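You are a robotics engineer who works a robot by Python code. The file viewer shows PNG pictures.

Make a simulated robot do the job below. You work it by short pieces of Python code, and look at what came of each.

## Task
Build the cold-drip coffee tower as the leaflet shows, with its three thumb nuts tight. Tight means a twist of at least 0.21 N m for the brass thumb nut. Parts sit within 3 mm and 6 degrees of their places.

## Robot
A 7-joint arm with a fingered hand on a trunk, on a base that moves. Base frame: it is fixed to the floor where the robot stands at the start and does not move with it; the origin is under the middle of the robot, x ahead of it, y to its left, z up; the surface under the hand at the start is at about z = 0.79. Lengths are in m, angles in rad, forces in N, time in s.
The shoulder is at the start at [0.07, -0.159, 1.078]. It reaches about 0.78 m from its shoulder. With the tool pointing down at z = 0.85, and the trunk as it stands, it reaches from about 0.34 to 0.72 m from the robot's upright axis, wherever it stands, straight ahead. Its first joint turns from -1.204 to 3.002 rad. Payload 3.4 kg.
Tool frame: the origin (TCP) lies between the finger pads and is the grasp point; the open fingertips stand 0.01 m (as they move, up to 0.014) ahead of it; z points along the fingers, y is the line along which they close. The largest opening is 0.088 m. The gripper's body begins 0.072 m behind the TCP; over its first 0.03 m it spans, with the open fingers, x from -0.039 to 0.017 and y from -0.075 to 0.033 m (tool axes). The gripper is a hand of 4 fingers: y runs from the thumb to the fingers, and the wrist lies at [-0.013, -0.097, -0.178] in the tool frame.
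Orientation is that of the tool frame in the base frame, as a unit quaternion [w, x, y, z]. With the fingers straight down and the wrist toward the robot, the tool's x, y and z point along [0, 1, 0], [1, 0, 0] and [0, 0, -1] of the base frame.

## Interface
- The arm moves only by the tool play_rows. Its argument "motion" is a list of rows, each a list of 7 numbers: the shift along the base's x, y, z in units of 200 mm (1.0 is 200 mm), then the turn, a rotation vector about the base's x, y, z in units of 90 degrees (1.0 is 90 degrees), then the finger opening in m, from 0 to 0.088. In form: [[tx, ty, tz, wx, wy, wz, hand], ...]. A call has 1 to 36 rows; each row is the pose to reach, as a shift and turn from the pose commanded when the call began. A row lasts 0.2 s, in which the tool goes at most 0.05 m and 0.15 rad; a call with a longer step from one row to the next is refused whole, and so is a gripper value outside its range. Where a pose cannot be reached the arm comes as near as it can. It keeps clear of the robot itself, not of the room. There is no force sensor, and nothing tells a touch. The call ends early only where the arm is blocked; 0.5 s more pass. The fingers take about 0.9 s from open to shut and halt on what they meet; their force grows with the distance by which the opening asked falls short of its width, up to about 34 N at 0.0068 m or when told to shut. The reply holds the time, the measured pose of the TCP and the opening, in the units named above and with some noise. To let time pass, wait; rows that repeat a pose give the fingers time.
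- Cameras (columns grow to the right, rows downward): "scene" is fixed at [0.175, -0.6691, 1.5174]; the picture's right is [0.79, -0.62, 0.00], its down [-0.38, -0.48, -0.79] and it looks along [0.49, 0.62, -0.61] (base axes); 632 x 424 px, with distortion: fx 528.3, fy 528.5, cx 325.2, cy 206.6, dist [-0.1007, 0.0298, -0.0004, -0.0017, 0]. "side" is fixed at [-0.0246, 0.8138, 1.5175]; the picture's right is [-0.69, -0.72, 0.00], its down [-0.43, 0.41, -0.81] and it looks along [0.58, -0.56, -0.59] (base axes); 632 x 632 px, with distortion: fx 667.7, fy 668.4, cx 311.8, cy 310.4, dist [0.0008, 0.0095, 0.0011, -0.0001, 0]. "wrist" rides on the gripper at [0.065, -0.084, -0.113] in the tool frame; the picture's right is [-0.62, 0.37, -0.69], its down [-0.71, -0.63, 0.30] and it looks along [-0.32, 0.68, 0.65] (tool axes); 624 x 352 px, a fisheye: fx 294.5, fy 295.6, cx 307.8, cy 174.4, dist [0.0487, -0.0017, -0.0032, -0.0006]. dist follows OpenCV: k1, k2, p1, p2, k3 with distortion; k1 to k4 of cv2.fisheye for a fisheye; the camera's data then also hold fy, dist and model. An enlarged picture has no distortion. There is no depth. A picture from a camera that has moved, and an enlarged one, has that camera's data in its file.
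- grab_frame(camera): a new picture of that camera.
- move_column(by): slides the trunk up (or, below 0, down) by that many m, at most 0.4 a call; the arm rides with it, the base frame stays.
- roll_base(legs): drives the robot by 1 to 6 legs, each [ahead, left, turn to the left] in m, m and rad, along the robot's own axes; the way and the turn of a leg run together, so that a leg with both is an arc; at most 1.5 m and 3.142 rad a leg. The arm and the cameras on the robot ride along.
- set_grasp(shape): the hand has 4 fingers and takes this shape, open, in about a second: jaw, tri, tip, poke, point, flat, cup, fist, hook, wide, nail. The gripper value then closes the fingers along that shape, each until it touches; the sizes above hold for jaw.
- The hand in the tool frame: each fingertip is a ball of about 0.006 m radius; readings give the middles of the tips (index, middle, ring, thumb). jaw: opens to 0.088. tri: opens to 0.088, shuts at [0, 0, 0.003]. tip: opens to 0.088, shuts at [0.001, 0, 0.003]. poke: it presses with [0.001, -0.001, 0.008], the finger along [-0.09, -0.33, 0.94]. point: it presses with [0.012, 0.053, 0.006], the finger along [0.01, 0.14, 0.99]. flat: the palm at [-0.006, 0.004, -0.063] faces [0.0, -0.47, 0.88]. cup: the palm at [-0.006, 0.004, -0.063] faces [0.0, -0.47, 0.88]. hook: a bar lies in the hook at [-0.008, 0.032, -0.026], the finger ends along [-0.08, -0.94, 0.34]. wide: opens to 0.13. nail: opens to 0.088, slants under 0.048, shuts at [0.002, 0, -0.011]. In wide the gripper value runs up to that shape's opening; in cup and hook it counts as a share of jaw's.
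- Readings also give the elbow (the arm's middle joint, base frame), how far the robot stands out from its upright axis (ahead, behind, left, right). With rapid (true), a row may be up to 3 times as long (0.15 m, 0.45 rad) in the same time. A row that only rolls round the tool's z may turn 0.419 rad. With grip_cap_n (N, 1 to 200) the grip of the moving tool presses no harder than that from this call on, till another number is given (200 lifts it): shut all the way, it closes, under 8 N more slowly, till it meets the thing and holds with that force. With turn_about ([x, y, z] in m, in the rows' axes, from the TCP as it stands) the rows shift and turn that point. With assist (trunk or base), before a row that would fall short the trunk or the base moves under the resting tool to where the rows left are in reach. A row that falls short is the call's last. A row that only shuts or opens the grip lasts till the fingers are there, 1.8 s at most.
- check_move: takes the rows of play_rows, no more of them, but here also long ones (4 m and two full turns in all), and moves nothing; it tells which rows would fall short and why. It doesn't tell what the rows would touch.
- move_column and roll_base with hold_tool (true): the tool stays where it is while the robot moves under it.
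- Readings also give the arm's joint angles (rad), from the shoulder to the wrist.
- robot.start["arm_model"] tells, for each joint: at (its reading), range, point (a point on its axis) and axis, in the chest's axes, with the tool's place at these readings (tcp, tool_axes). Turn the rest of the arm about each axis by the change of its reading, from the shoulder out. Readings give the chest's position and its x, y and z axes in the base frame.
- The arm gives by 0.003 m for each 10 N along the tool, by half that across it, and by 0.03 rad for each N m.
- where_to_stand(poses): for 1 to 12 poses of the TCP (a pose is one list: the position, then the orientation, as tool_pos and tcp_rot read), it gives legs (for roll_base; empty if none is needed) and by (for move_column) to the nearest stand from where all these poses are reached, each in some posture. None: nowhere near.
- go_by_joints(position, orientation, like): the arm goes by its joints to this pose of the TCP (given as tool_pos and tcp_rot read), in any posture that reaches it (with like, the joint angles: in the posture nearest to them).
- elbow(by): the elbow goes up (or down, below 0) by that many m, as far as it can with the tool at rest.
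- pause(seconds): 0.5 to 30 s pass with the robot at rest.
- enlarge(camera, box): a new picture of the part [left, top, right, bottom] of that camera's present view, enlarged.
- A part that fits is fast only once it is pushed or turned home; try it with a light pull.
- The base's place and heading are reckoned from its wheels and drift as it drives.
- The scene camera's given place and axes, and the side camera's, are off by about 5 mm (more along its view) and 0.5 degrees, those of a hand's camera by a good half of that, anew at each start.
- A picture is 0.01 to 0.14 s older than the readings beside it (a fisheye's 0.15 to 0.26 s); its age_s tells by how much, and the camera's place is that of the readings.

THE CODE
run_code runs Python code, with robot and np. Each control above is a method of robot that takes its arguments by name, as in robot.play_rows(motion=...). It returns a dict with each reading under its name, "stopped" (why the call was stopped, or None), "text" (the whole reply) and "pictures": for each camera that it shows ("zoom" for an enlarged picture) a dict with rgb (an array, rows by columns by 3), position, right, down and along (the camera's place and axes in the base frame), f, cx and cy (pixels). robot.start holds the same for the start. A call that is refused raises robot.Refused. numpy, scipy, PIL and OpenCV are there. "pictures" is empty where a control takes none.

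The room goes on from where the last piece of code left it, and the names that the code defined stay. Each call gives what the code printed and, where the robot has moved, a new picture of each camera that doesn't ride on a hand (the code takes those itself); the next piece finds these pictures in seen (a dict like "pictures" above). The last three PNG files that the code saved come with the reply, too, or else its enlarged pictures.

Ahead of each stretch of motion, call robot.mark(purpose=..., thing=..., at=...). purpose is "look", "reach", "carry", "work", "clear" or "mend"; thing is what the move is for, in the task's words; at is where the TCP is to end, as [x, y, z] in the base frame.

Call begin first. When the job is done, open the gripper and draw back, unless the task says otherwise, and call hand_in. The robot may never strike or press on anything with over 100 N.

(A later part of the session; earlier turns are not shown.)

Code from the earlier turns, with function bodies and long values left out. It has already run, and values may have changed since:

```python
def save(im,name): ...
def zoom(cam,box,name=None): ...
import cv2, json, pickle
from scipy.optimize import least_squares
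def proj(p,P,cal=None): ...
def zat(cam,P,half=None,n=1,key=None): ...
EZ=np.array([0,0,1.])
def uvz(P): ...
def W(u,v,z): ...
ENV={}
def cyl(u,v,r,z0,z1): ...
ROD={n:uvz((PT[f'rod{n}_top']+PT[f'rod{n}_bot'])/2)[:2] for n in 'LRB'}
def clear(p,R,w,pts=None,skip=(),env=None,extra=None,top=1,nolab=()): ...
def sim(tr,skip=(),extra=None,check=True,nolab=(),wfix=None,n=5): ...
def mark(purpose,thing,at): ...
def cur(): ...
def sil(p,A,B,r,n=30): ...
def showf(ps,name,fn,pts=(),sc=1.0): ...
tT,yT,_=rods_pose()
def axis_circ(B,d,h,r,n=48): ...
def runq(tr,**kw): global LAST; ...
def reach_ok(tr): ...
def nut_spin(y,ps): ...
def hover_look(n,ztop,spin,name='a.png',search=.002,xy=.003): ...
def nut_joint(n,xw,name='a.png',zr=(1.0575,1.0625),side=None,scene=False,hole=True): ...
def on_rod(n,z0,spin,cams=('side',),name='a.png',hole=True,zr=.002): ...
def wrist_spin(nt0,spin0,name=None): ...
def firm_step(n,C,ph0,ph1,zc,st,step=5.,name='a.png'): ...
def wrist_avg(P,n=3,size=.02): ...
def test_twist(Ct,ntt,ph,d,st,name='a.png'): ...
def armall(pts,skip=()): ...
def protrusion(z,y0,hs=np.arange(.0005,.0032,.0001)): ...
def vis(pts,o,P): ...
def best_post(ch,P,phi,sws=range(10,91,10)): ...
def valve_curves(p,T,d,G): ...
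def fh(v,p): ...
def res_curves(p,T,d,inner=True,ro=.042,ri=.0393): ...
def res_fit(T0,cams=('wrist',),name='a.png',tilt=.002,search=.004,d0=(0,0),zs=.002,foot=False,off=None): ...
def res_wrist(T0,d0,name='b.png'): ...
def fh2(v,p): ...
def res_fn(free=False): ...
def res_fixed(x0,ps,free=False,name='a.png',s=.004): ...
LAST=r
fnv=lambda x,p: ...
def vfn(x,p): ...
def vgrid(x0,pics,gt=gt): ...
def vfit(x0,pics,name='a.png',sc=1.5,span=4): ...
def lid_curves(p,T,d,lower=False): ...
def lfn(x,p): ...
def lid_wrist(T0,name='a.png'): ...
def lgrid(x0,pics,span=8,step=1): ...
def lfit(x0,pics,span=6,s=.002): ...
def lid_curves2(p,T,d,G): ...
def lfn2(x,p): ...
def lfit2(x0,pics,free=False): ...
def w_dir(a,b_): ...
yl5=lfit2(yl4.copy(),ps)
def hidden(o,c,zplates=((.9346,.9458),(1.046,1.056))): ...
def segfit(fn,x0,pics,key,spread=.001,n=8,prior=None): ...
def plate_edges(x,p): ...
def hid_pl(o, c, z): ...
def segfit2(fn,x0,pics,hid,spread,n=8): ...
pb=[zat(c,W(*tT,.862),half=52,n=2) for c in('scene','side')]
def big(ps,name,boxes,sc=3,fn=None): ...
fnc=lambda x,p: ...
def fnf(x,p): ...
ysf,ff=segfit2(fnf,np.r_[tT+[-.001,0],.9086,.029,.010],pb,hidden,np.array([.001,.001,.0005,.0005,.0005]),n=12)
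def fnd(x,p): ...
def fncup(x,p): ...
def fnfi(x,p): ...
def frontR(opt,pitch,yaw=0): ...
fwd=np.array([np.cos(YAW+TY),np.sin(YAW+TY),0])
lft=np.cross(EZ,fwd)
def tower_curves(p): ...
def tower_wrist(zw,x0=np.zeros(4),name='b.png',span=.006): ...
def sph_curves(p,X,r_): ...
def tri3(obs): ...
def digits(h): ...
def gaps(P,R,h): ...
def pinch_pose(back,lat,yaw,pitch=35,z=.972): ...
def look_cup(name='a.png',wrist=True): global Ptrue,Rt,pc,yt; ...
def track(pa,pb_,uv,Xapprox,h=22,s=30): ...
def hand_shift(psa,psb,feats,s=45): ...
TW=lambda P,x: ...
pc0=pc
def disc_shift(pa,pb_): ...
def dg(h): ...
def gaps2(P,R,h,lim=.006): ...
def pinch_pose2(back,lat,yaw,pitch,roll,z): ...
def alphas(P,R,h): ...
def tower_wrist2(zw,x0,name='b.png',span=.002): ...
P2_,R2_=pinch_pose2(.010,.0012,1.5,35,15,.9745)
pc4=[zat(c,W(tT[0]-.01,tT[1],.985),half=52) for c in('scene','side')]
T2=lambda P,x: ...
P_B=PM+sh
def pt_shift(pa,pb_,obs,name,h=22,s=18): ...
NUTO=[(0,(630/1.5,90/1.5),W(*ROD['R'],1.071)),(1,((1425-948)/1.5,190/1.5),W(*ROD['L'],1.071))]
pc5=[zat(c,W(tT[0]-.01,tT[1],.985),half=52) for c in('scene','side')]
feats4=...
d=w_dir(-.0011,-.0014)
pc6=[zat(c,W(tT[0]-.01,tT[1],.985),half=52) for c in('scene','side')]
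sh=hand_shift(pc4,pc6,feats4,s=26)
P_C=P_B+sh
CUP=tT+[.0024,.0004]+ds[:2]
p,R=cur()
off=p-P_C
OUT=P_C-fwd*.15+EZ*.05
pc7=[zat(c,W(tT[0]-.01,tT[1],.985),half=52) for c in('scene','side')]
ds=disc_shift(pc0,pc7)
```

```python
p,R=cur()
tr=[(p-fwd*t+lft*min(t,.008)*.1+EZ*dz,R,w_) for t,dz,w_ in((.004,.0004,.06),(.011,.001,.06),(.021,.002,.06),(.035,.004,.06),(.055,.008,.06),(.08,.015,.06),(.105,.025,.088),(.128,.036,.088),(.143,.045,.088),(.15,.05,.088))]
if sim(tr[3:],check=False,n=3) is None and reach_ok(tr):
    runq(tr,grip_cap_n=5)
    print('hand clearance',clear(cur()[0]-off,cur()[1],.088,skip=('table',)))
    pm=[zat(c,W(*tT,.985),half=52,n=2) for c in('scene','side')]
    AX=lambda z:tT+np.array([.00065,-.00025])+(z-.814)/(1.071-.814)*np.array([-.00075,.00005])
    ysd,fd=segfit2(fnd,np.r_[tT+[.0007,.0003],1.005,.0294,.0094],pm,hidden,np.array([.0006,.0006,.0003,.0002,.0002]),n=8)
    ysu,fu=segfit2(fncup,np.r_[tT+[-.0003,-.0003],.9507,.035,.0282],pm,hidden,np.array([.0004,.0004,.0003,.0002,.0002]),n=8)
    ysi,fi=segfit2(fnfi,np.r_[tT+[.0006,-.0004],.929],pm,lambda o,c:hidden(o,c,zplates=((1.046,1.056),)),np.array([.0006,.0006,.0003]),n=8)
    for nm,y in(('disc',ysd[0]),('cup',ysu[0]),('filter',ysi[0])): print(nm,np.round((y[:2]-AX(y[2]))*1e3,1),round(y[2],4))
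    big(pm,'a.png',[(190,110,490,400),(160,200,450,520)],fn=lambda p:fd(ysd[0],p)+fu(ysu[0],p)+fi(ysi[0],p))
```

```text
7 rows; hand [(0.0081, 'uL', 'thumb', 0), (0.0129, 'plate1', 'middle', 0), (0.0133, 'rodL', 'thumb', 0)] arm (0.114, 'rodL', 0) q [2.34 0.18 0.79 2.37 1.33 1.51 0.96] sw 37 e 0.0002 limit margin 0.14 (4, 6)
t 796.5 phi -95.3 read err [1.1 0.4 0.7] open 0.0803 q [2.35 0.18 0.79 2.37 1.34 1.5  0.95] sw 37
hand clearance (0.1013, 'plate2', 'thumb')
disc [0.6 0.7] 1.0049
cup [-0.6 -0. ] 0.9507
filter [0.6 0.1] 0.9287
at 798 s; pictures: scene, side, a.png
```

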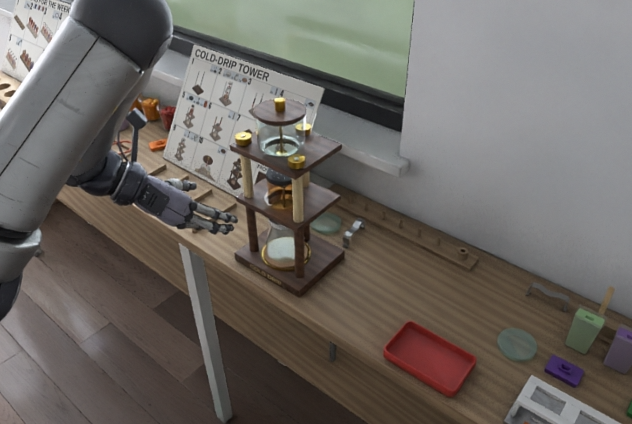

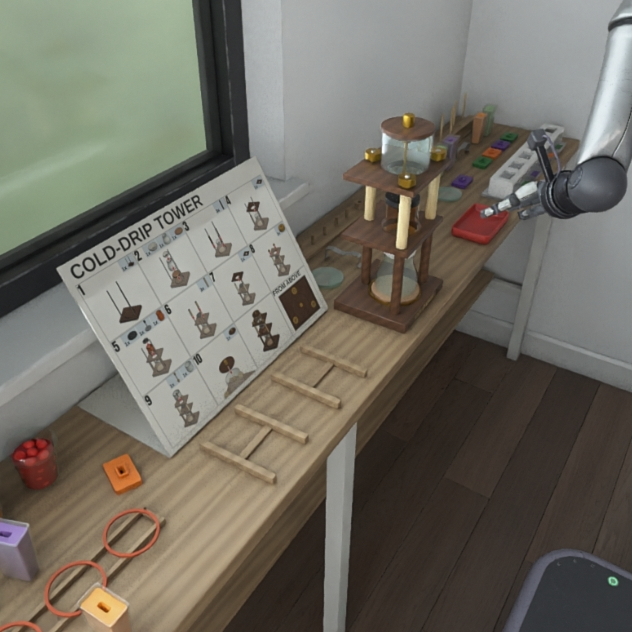

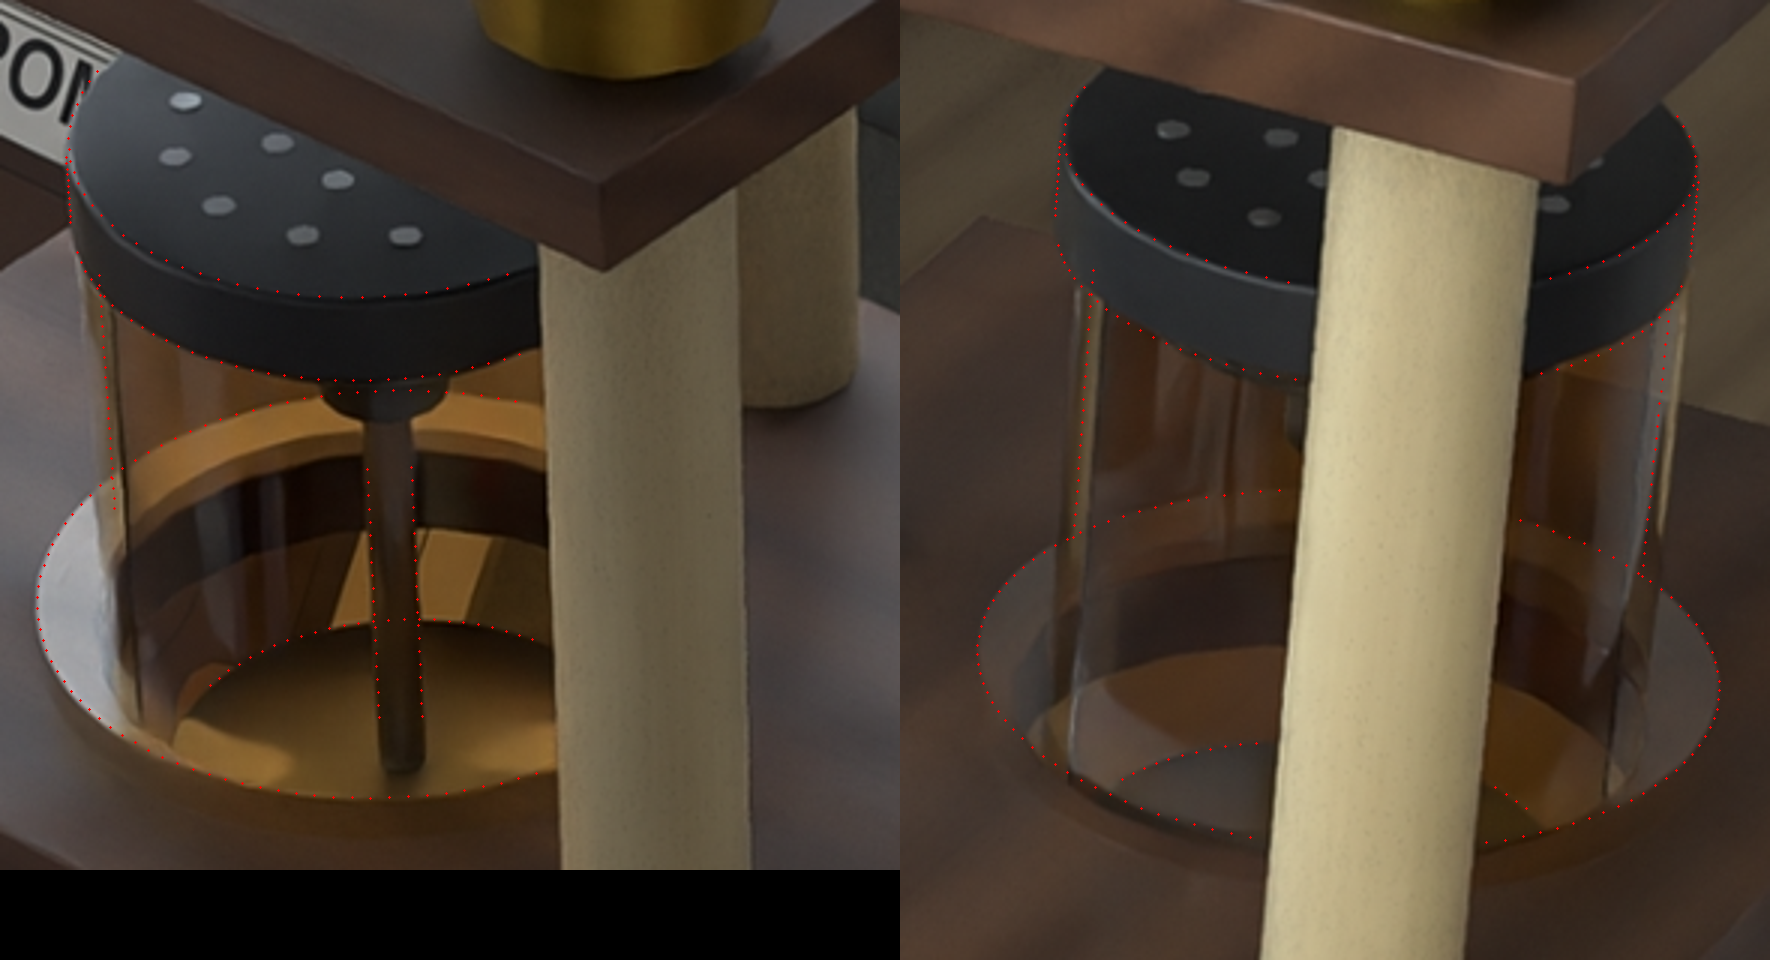

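```python
ps=[zat(c,W(*tT,1.10),half=60) for c in('scene','side')]
yl6=lfit2(yl5.copy(),ps); print('lid',np.round((uvz(yl6[:3])[:2]-AX(1.145))*1e3,1))
def fnv2(x,p):
    A=W(x[0],x[1],1.052); B=W(x[2],x[3],1.095); return sil(p,A,B,.00245,30)
yy,fv=segfit2(fnv2,np.r_[.5894,-.1386,.5893,-.1385],ps,lambda o,c:np.zeros(len(c),bool),np.ones(4)*.0004,n=5)
print('valve stem low/high',np.round((yy[0][:2]-AX(1.052))*1e3,1),np.round((yy[0][2:]-AX(1.095))*1e3,1))
yr,fr=segfit2(lambda x,p:[axis_circ(W(*x),EZ,0,.0254,70)],np.r_[.5888,-.1392,1.059],ps,lambda o,c:np.zeros(len(c),bool),np.ones(3)*.0003,n=4)
print('reservoir neck',np.round((yr[0][:2]-AX(1.059))*1e3,1),round(yr[0][2],4))
for k in 'LRB':
    ys,f2=segfit2(lambda x,p:[axis_circ(W(x[0],x[1],x[2]),EZ,0,.0137,48)],np.r_[ROD[k],1.0708],ps,lambda o,c:np.zeros(len(c),bool),np.array([.0005,.0005,.0002]),n=4)
    print('nut',k,np.round((ys[0][:2]-ROD[k])*1e3,1),round(ys[0][2],4))
pb2=[zat(c,W(*tT,.862),half=52,n=2) for c in('scene','side')]
ysf2,ff=segfit2(fnf,ysf[0].copy(),pb2,hidden,np.array([.0005,.0005,.0003,.0003,.0003]),n=6); print('funnel',np.round((ysf2[0][:2]-AX(.905))*1e3,1),np.round(ysf2[0][2:]*1e3,1))
print('lower storey change',[float(np.percentile(np.abs(a['rgb'].astype(float)/a['rgb'].mean()-b_['rgb']/b_['rgb'].mean()),99)) for a,b_ in zip(pb,pb2)])
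showf(ps,'a.png',lambda p:lfn2(yl6,p)+fv(yy[0],p)+fr(yr[0],p),sc=1.5)
now={c:robot.grab_frame(camera=c)['pictures'][c]['rgb'] for c in('scene','side')}
st={c:robot.start['pictures'][c]['rgb'] for c in('scene','side')}
save(np.vstack([np.hstack([st['scene'],now['scene']]),np.hstack([st['side'],now['side']])]),'b.png')
zl=zoom('side',[150,150,340,340]); zl2=zoom('side',[50,290,290,470])
H=max(zl['rgb'].shape[0],zl2['rgb'].shape[0]); save(cv2.resize(np.hstack([np.pad(z['rgb'],((0,H-z['rgb'].shape[0]),(0,0),(0,0))) for z in(zl,zl2)]),None,fx=1.5,fy=1.5,interpolation=cv2.INTER_CUBIC),'c.png')
```

```text
25.57 [] top [ 0.5893 -0.1394  1.1447] tilt [ 0.1  -0.14] underside - rim [ 0.5 -0.1 -4.1]
25.56 [] top [ 0.5893 -0.1394  1.1447] tilt [ 0.11 -0.11] underside - rim [ 0.5 -0.1 -4.1]
25.56 [] top [ 0.5893 -0.1394  1.1447] tilt [ 0.09 -0.12] underside - rim [ 0.5 -0.1 -4.1]
25.55 [] top [ 0.5893 -0.1394  1.1447] tilt [ 0.09 -0.11] underside - rim [ 0.5 -0.1 -4.1]
lid [2.1 0.4]
valve stem low/high [2.1 1.5] [2.  1.4]
reservoir neck [1.5 0.6] 1.0589
nut L [ 0.  -0.2] 1.071
nut R [-0. -0.] 1.0709
nut B [-0.2 -0.1] 1.0711
funnel [-2.2  0.2] [908.1  28.5   9.9]
lower storey change [0.4006771736699923, 0.24190282549594588]
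at 808 s; pictures: a.png, b.png, c.png
```

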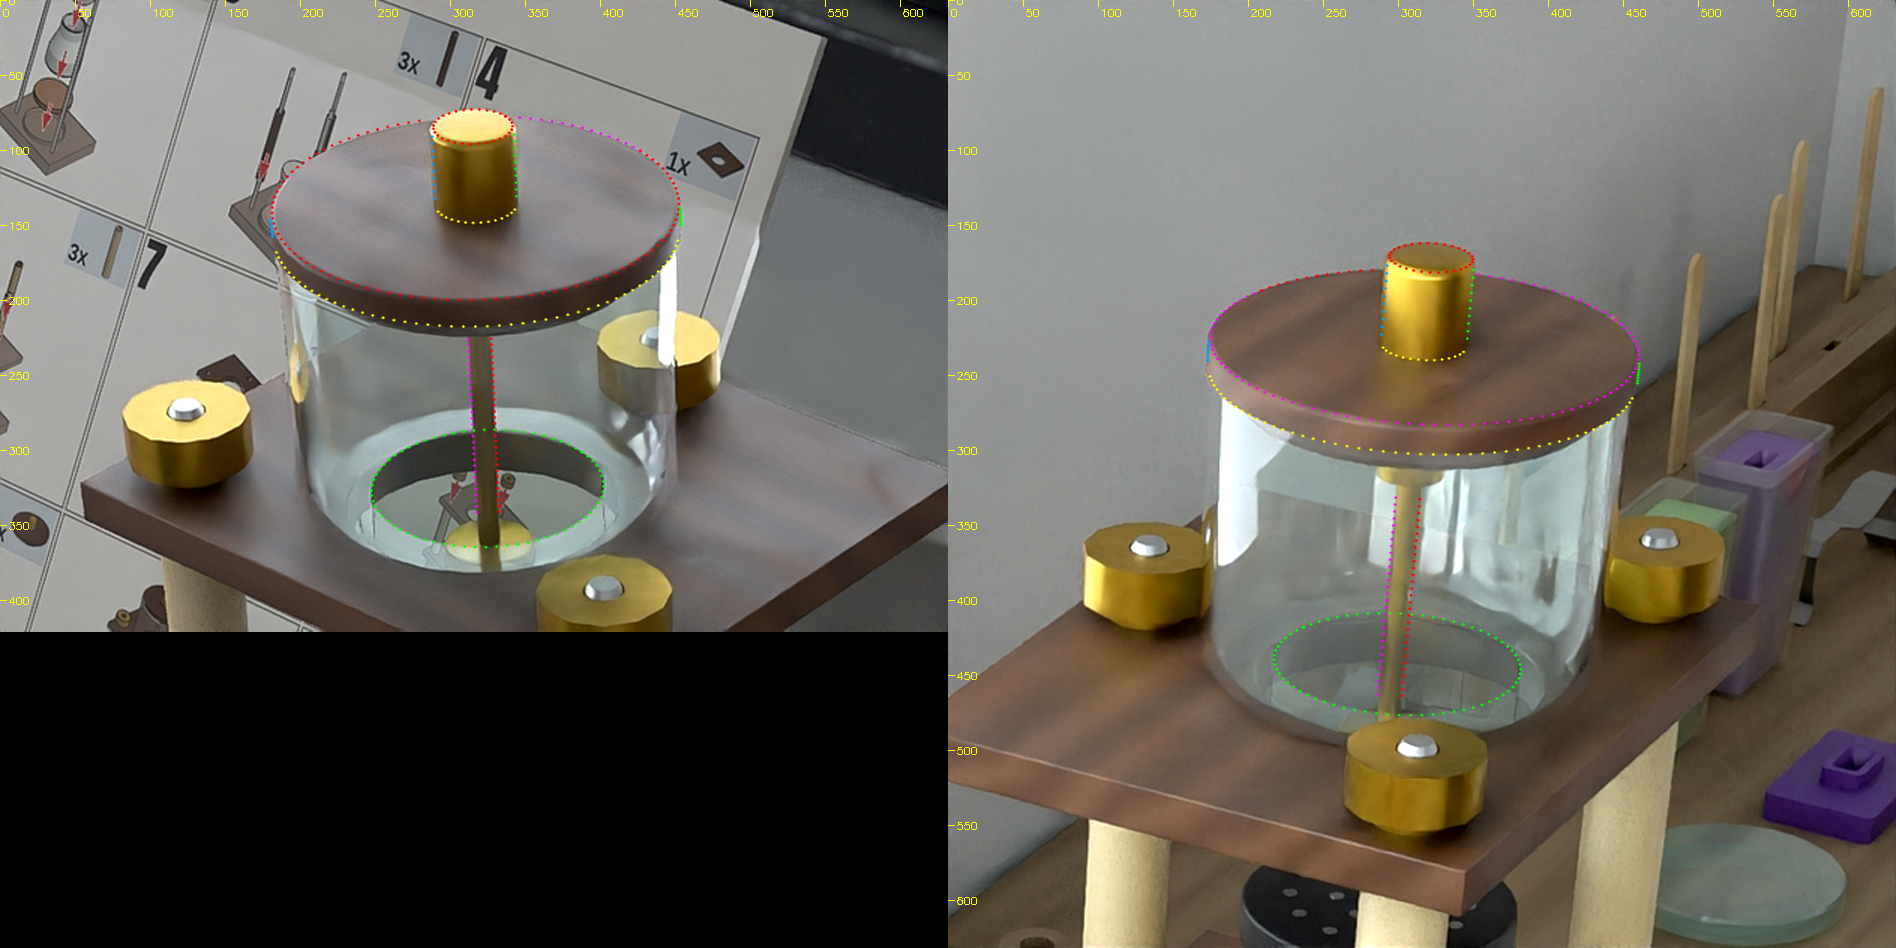

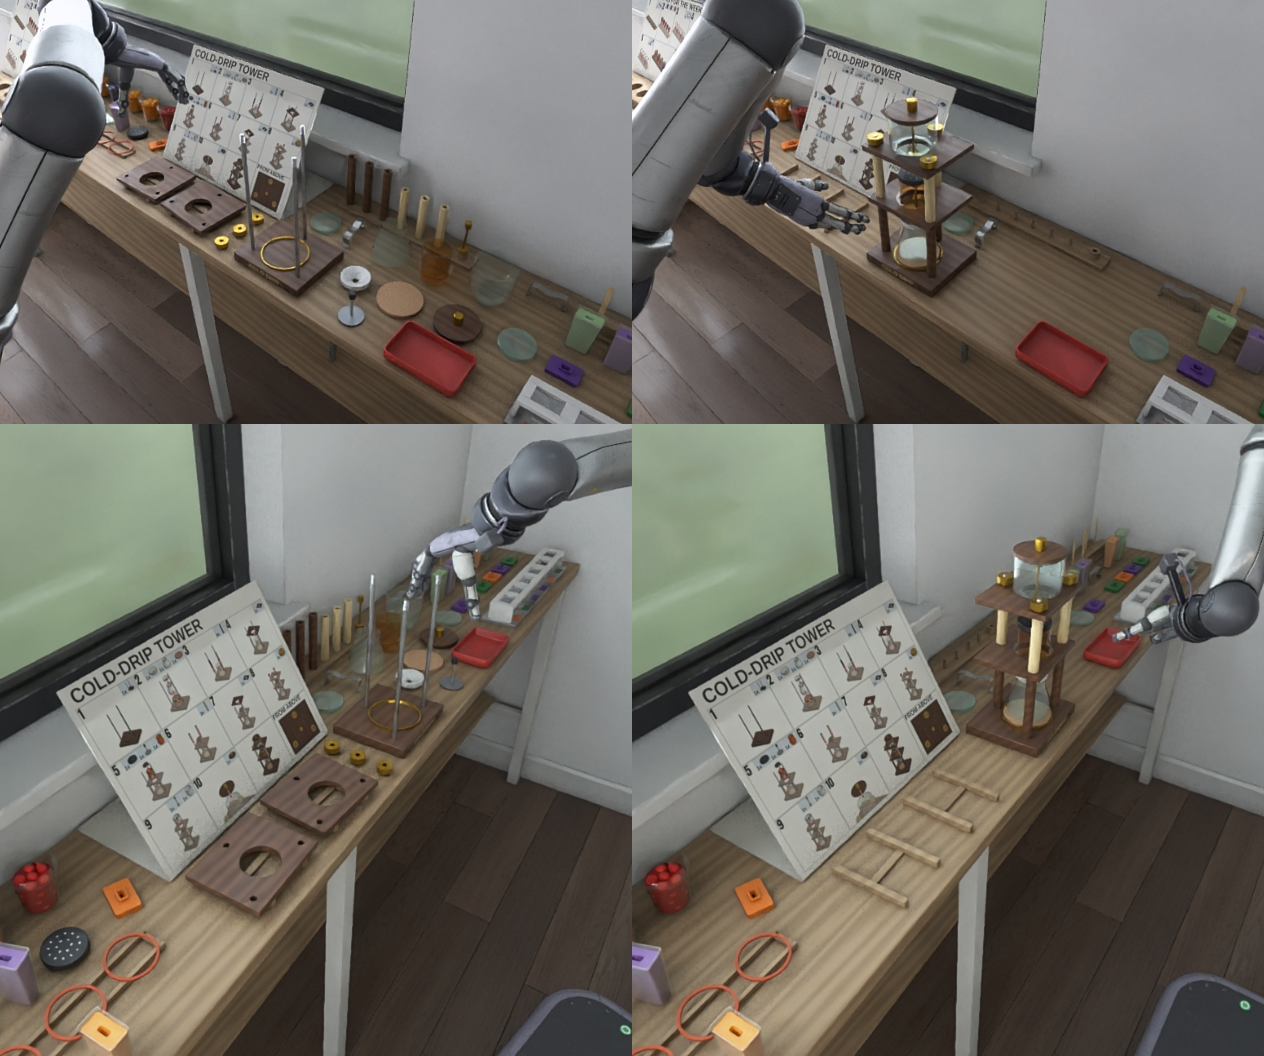

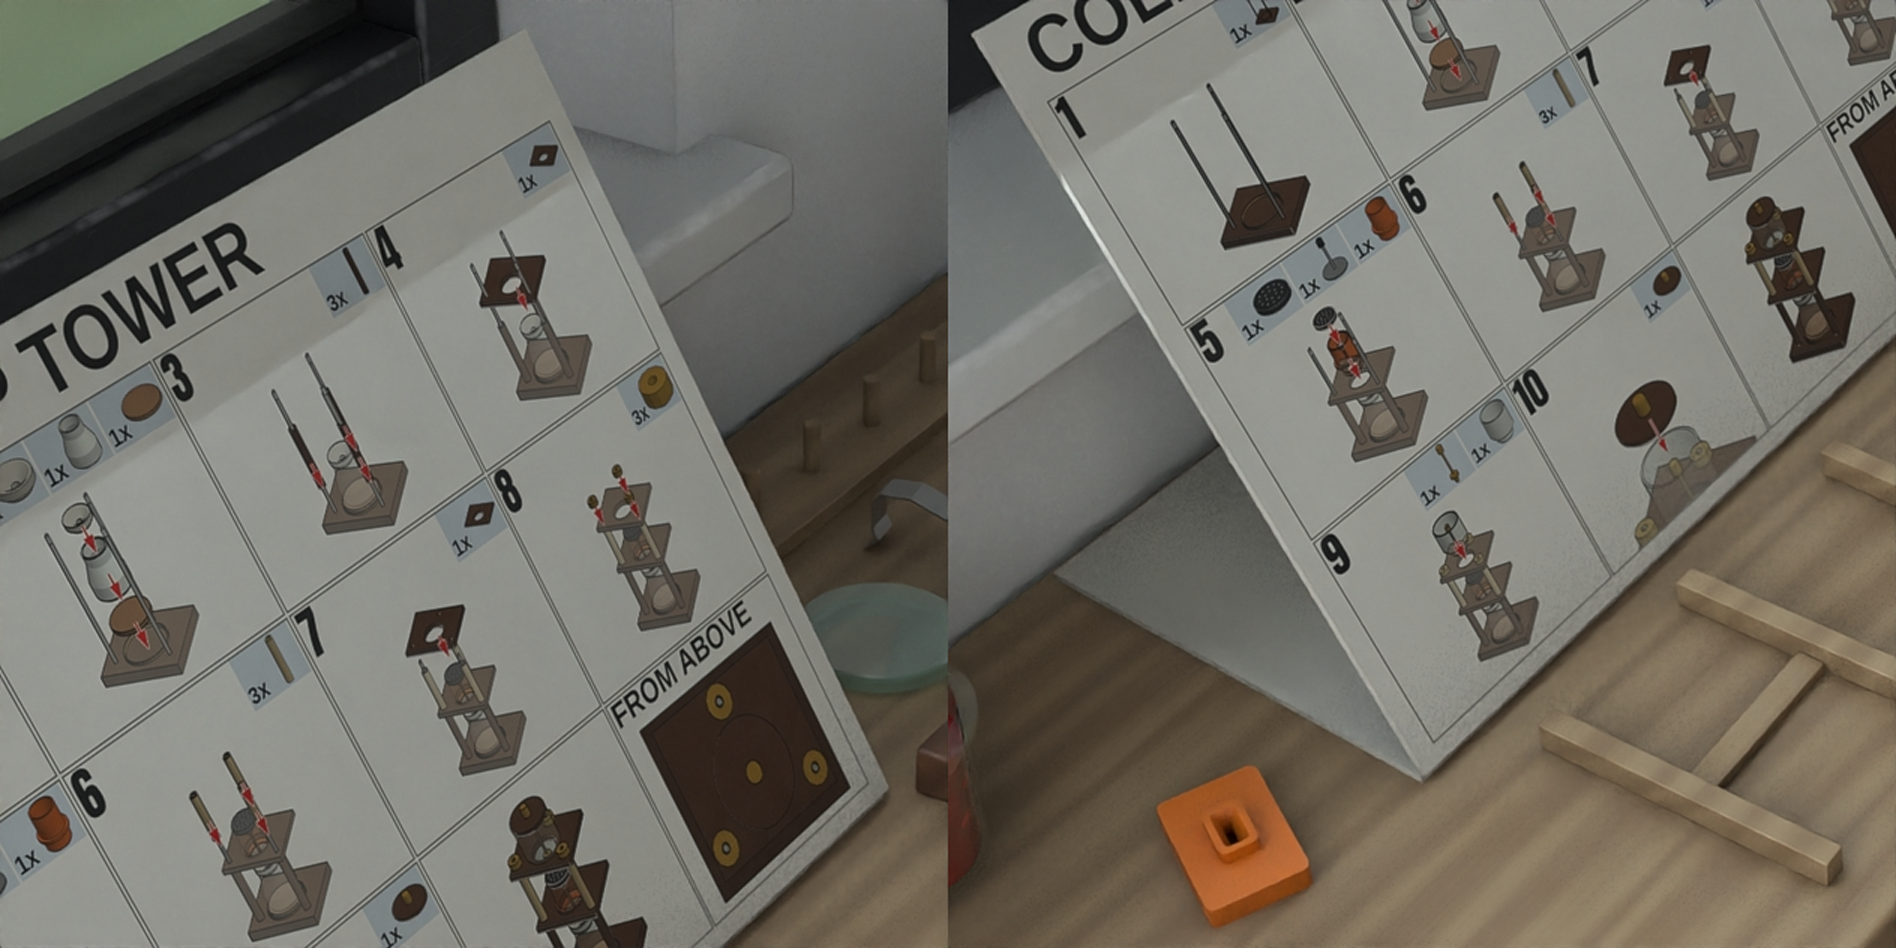

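Request:
hand_in()

```text
Handed in.
```

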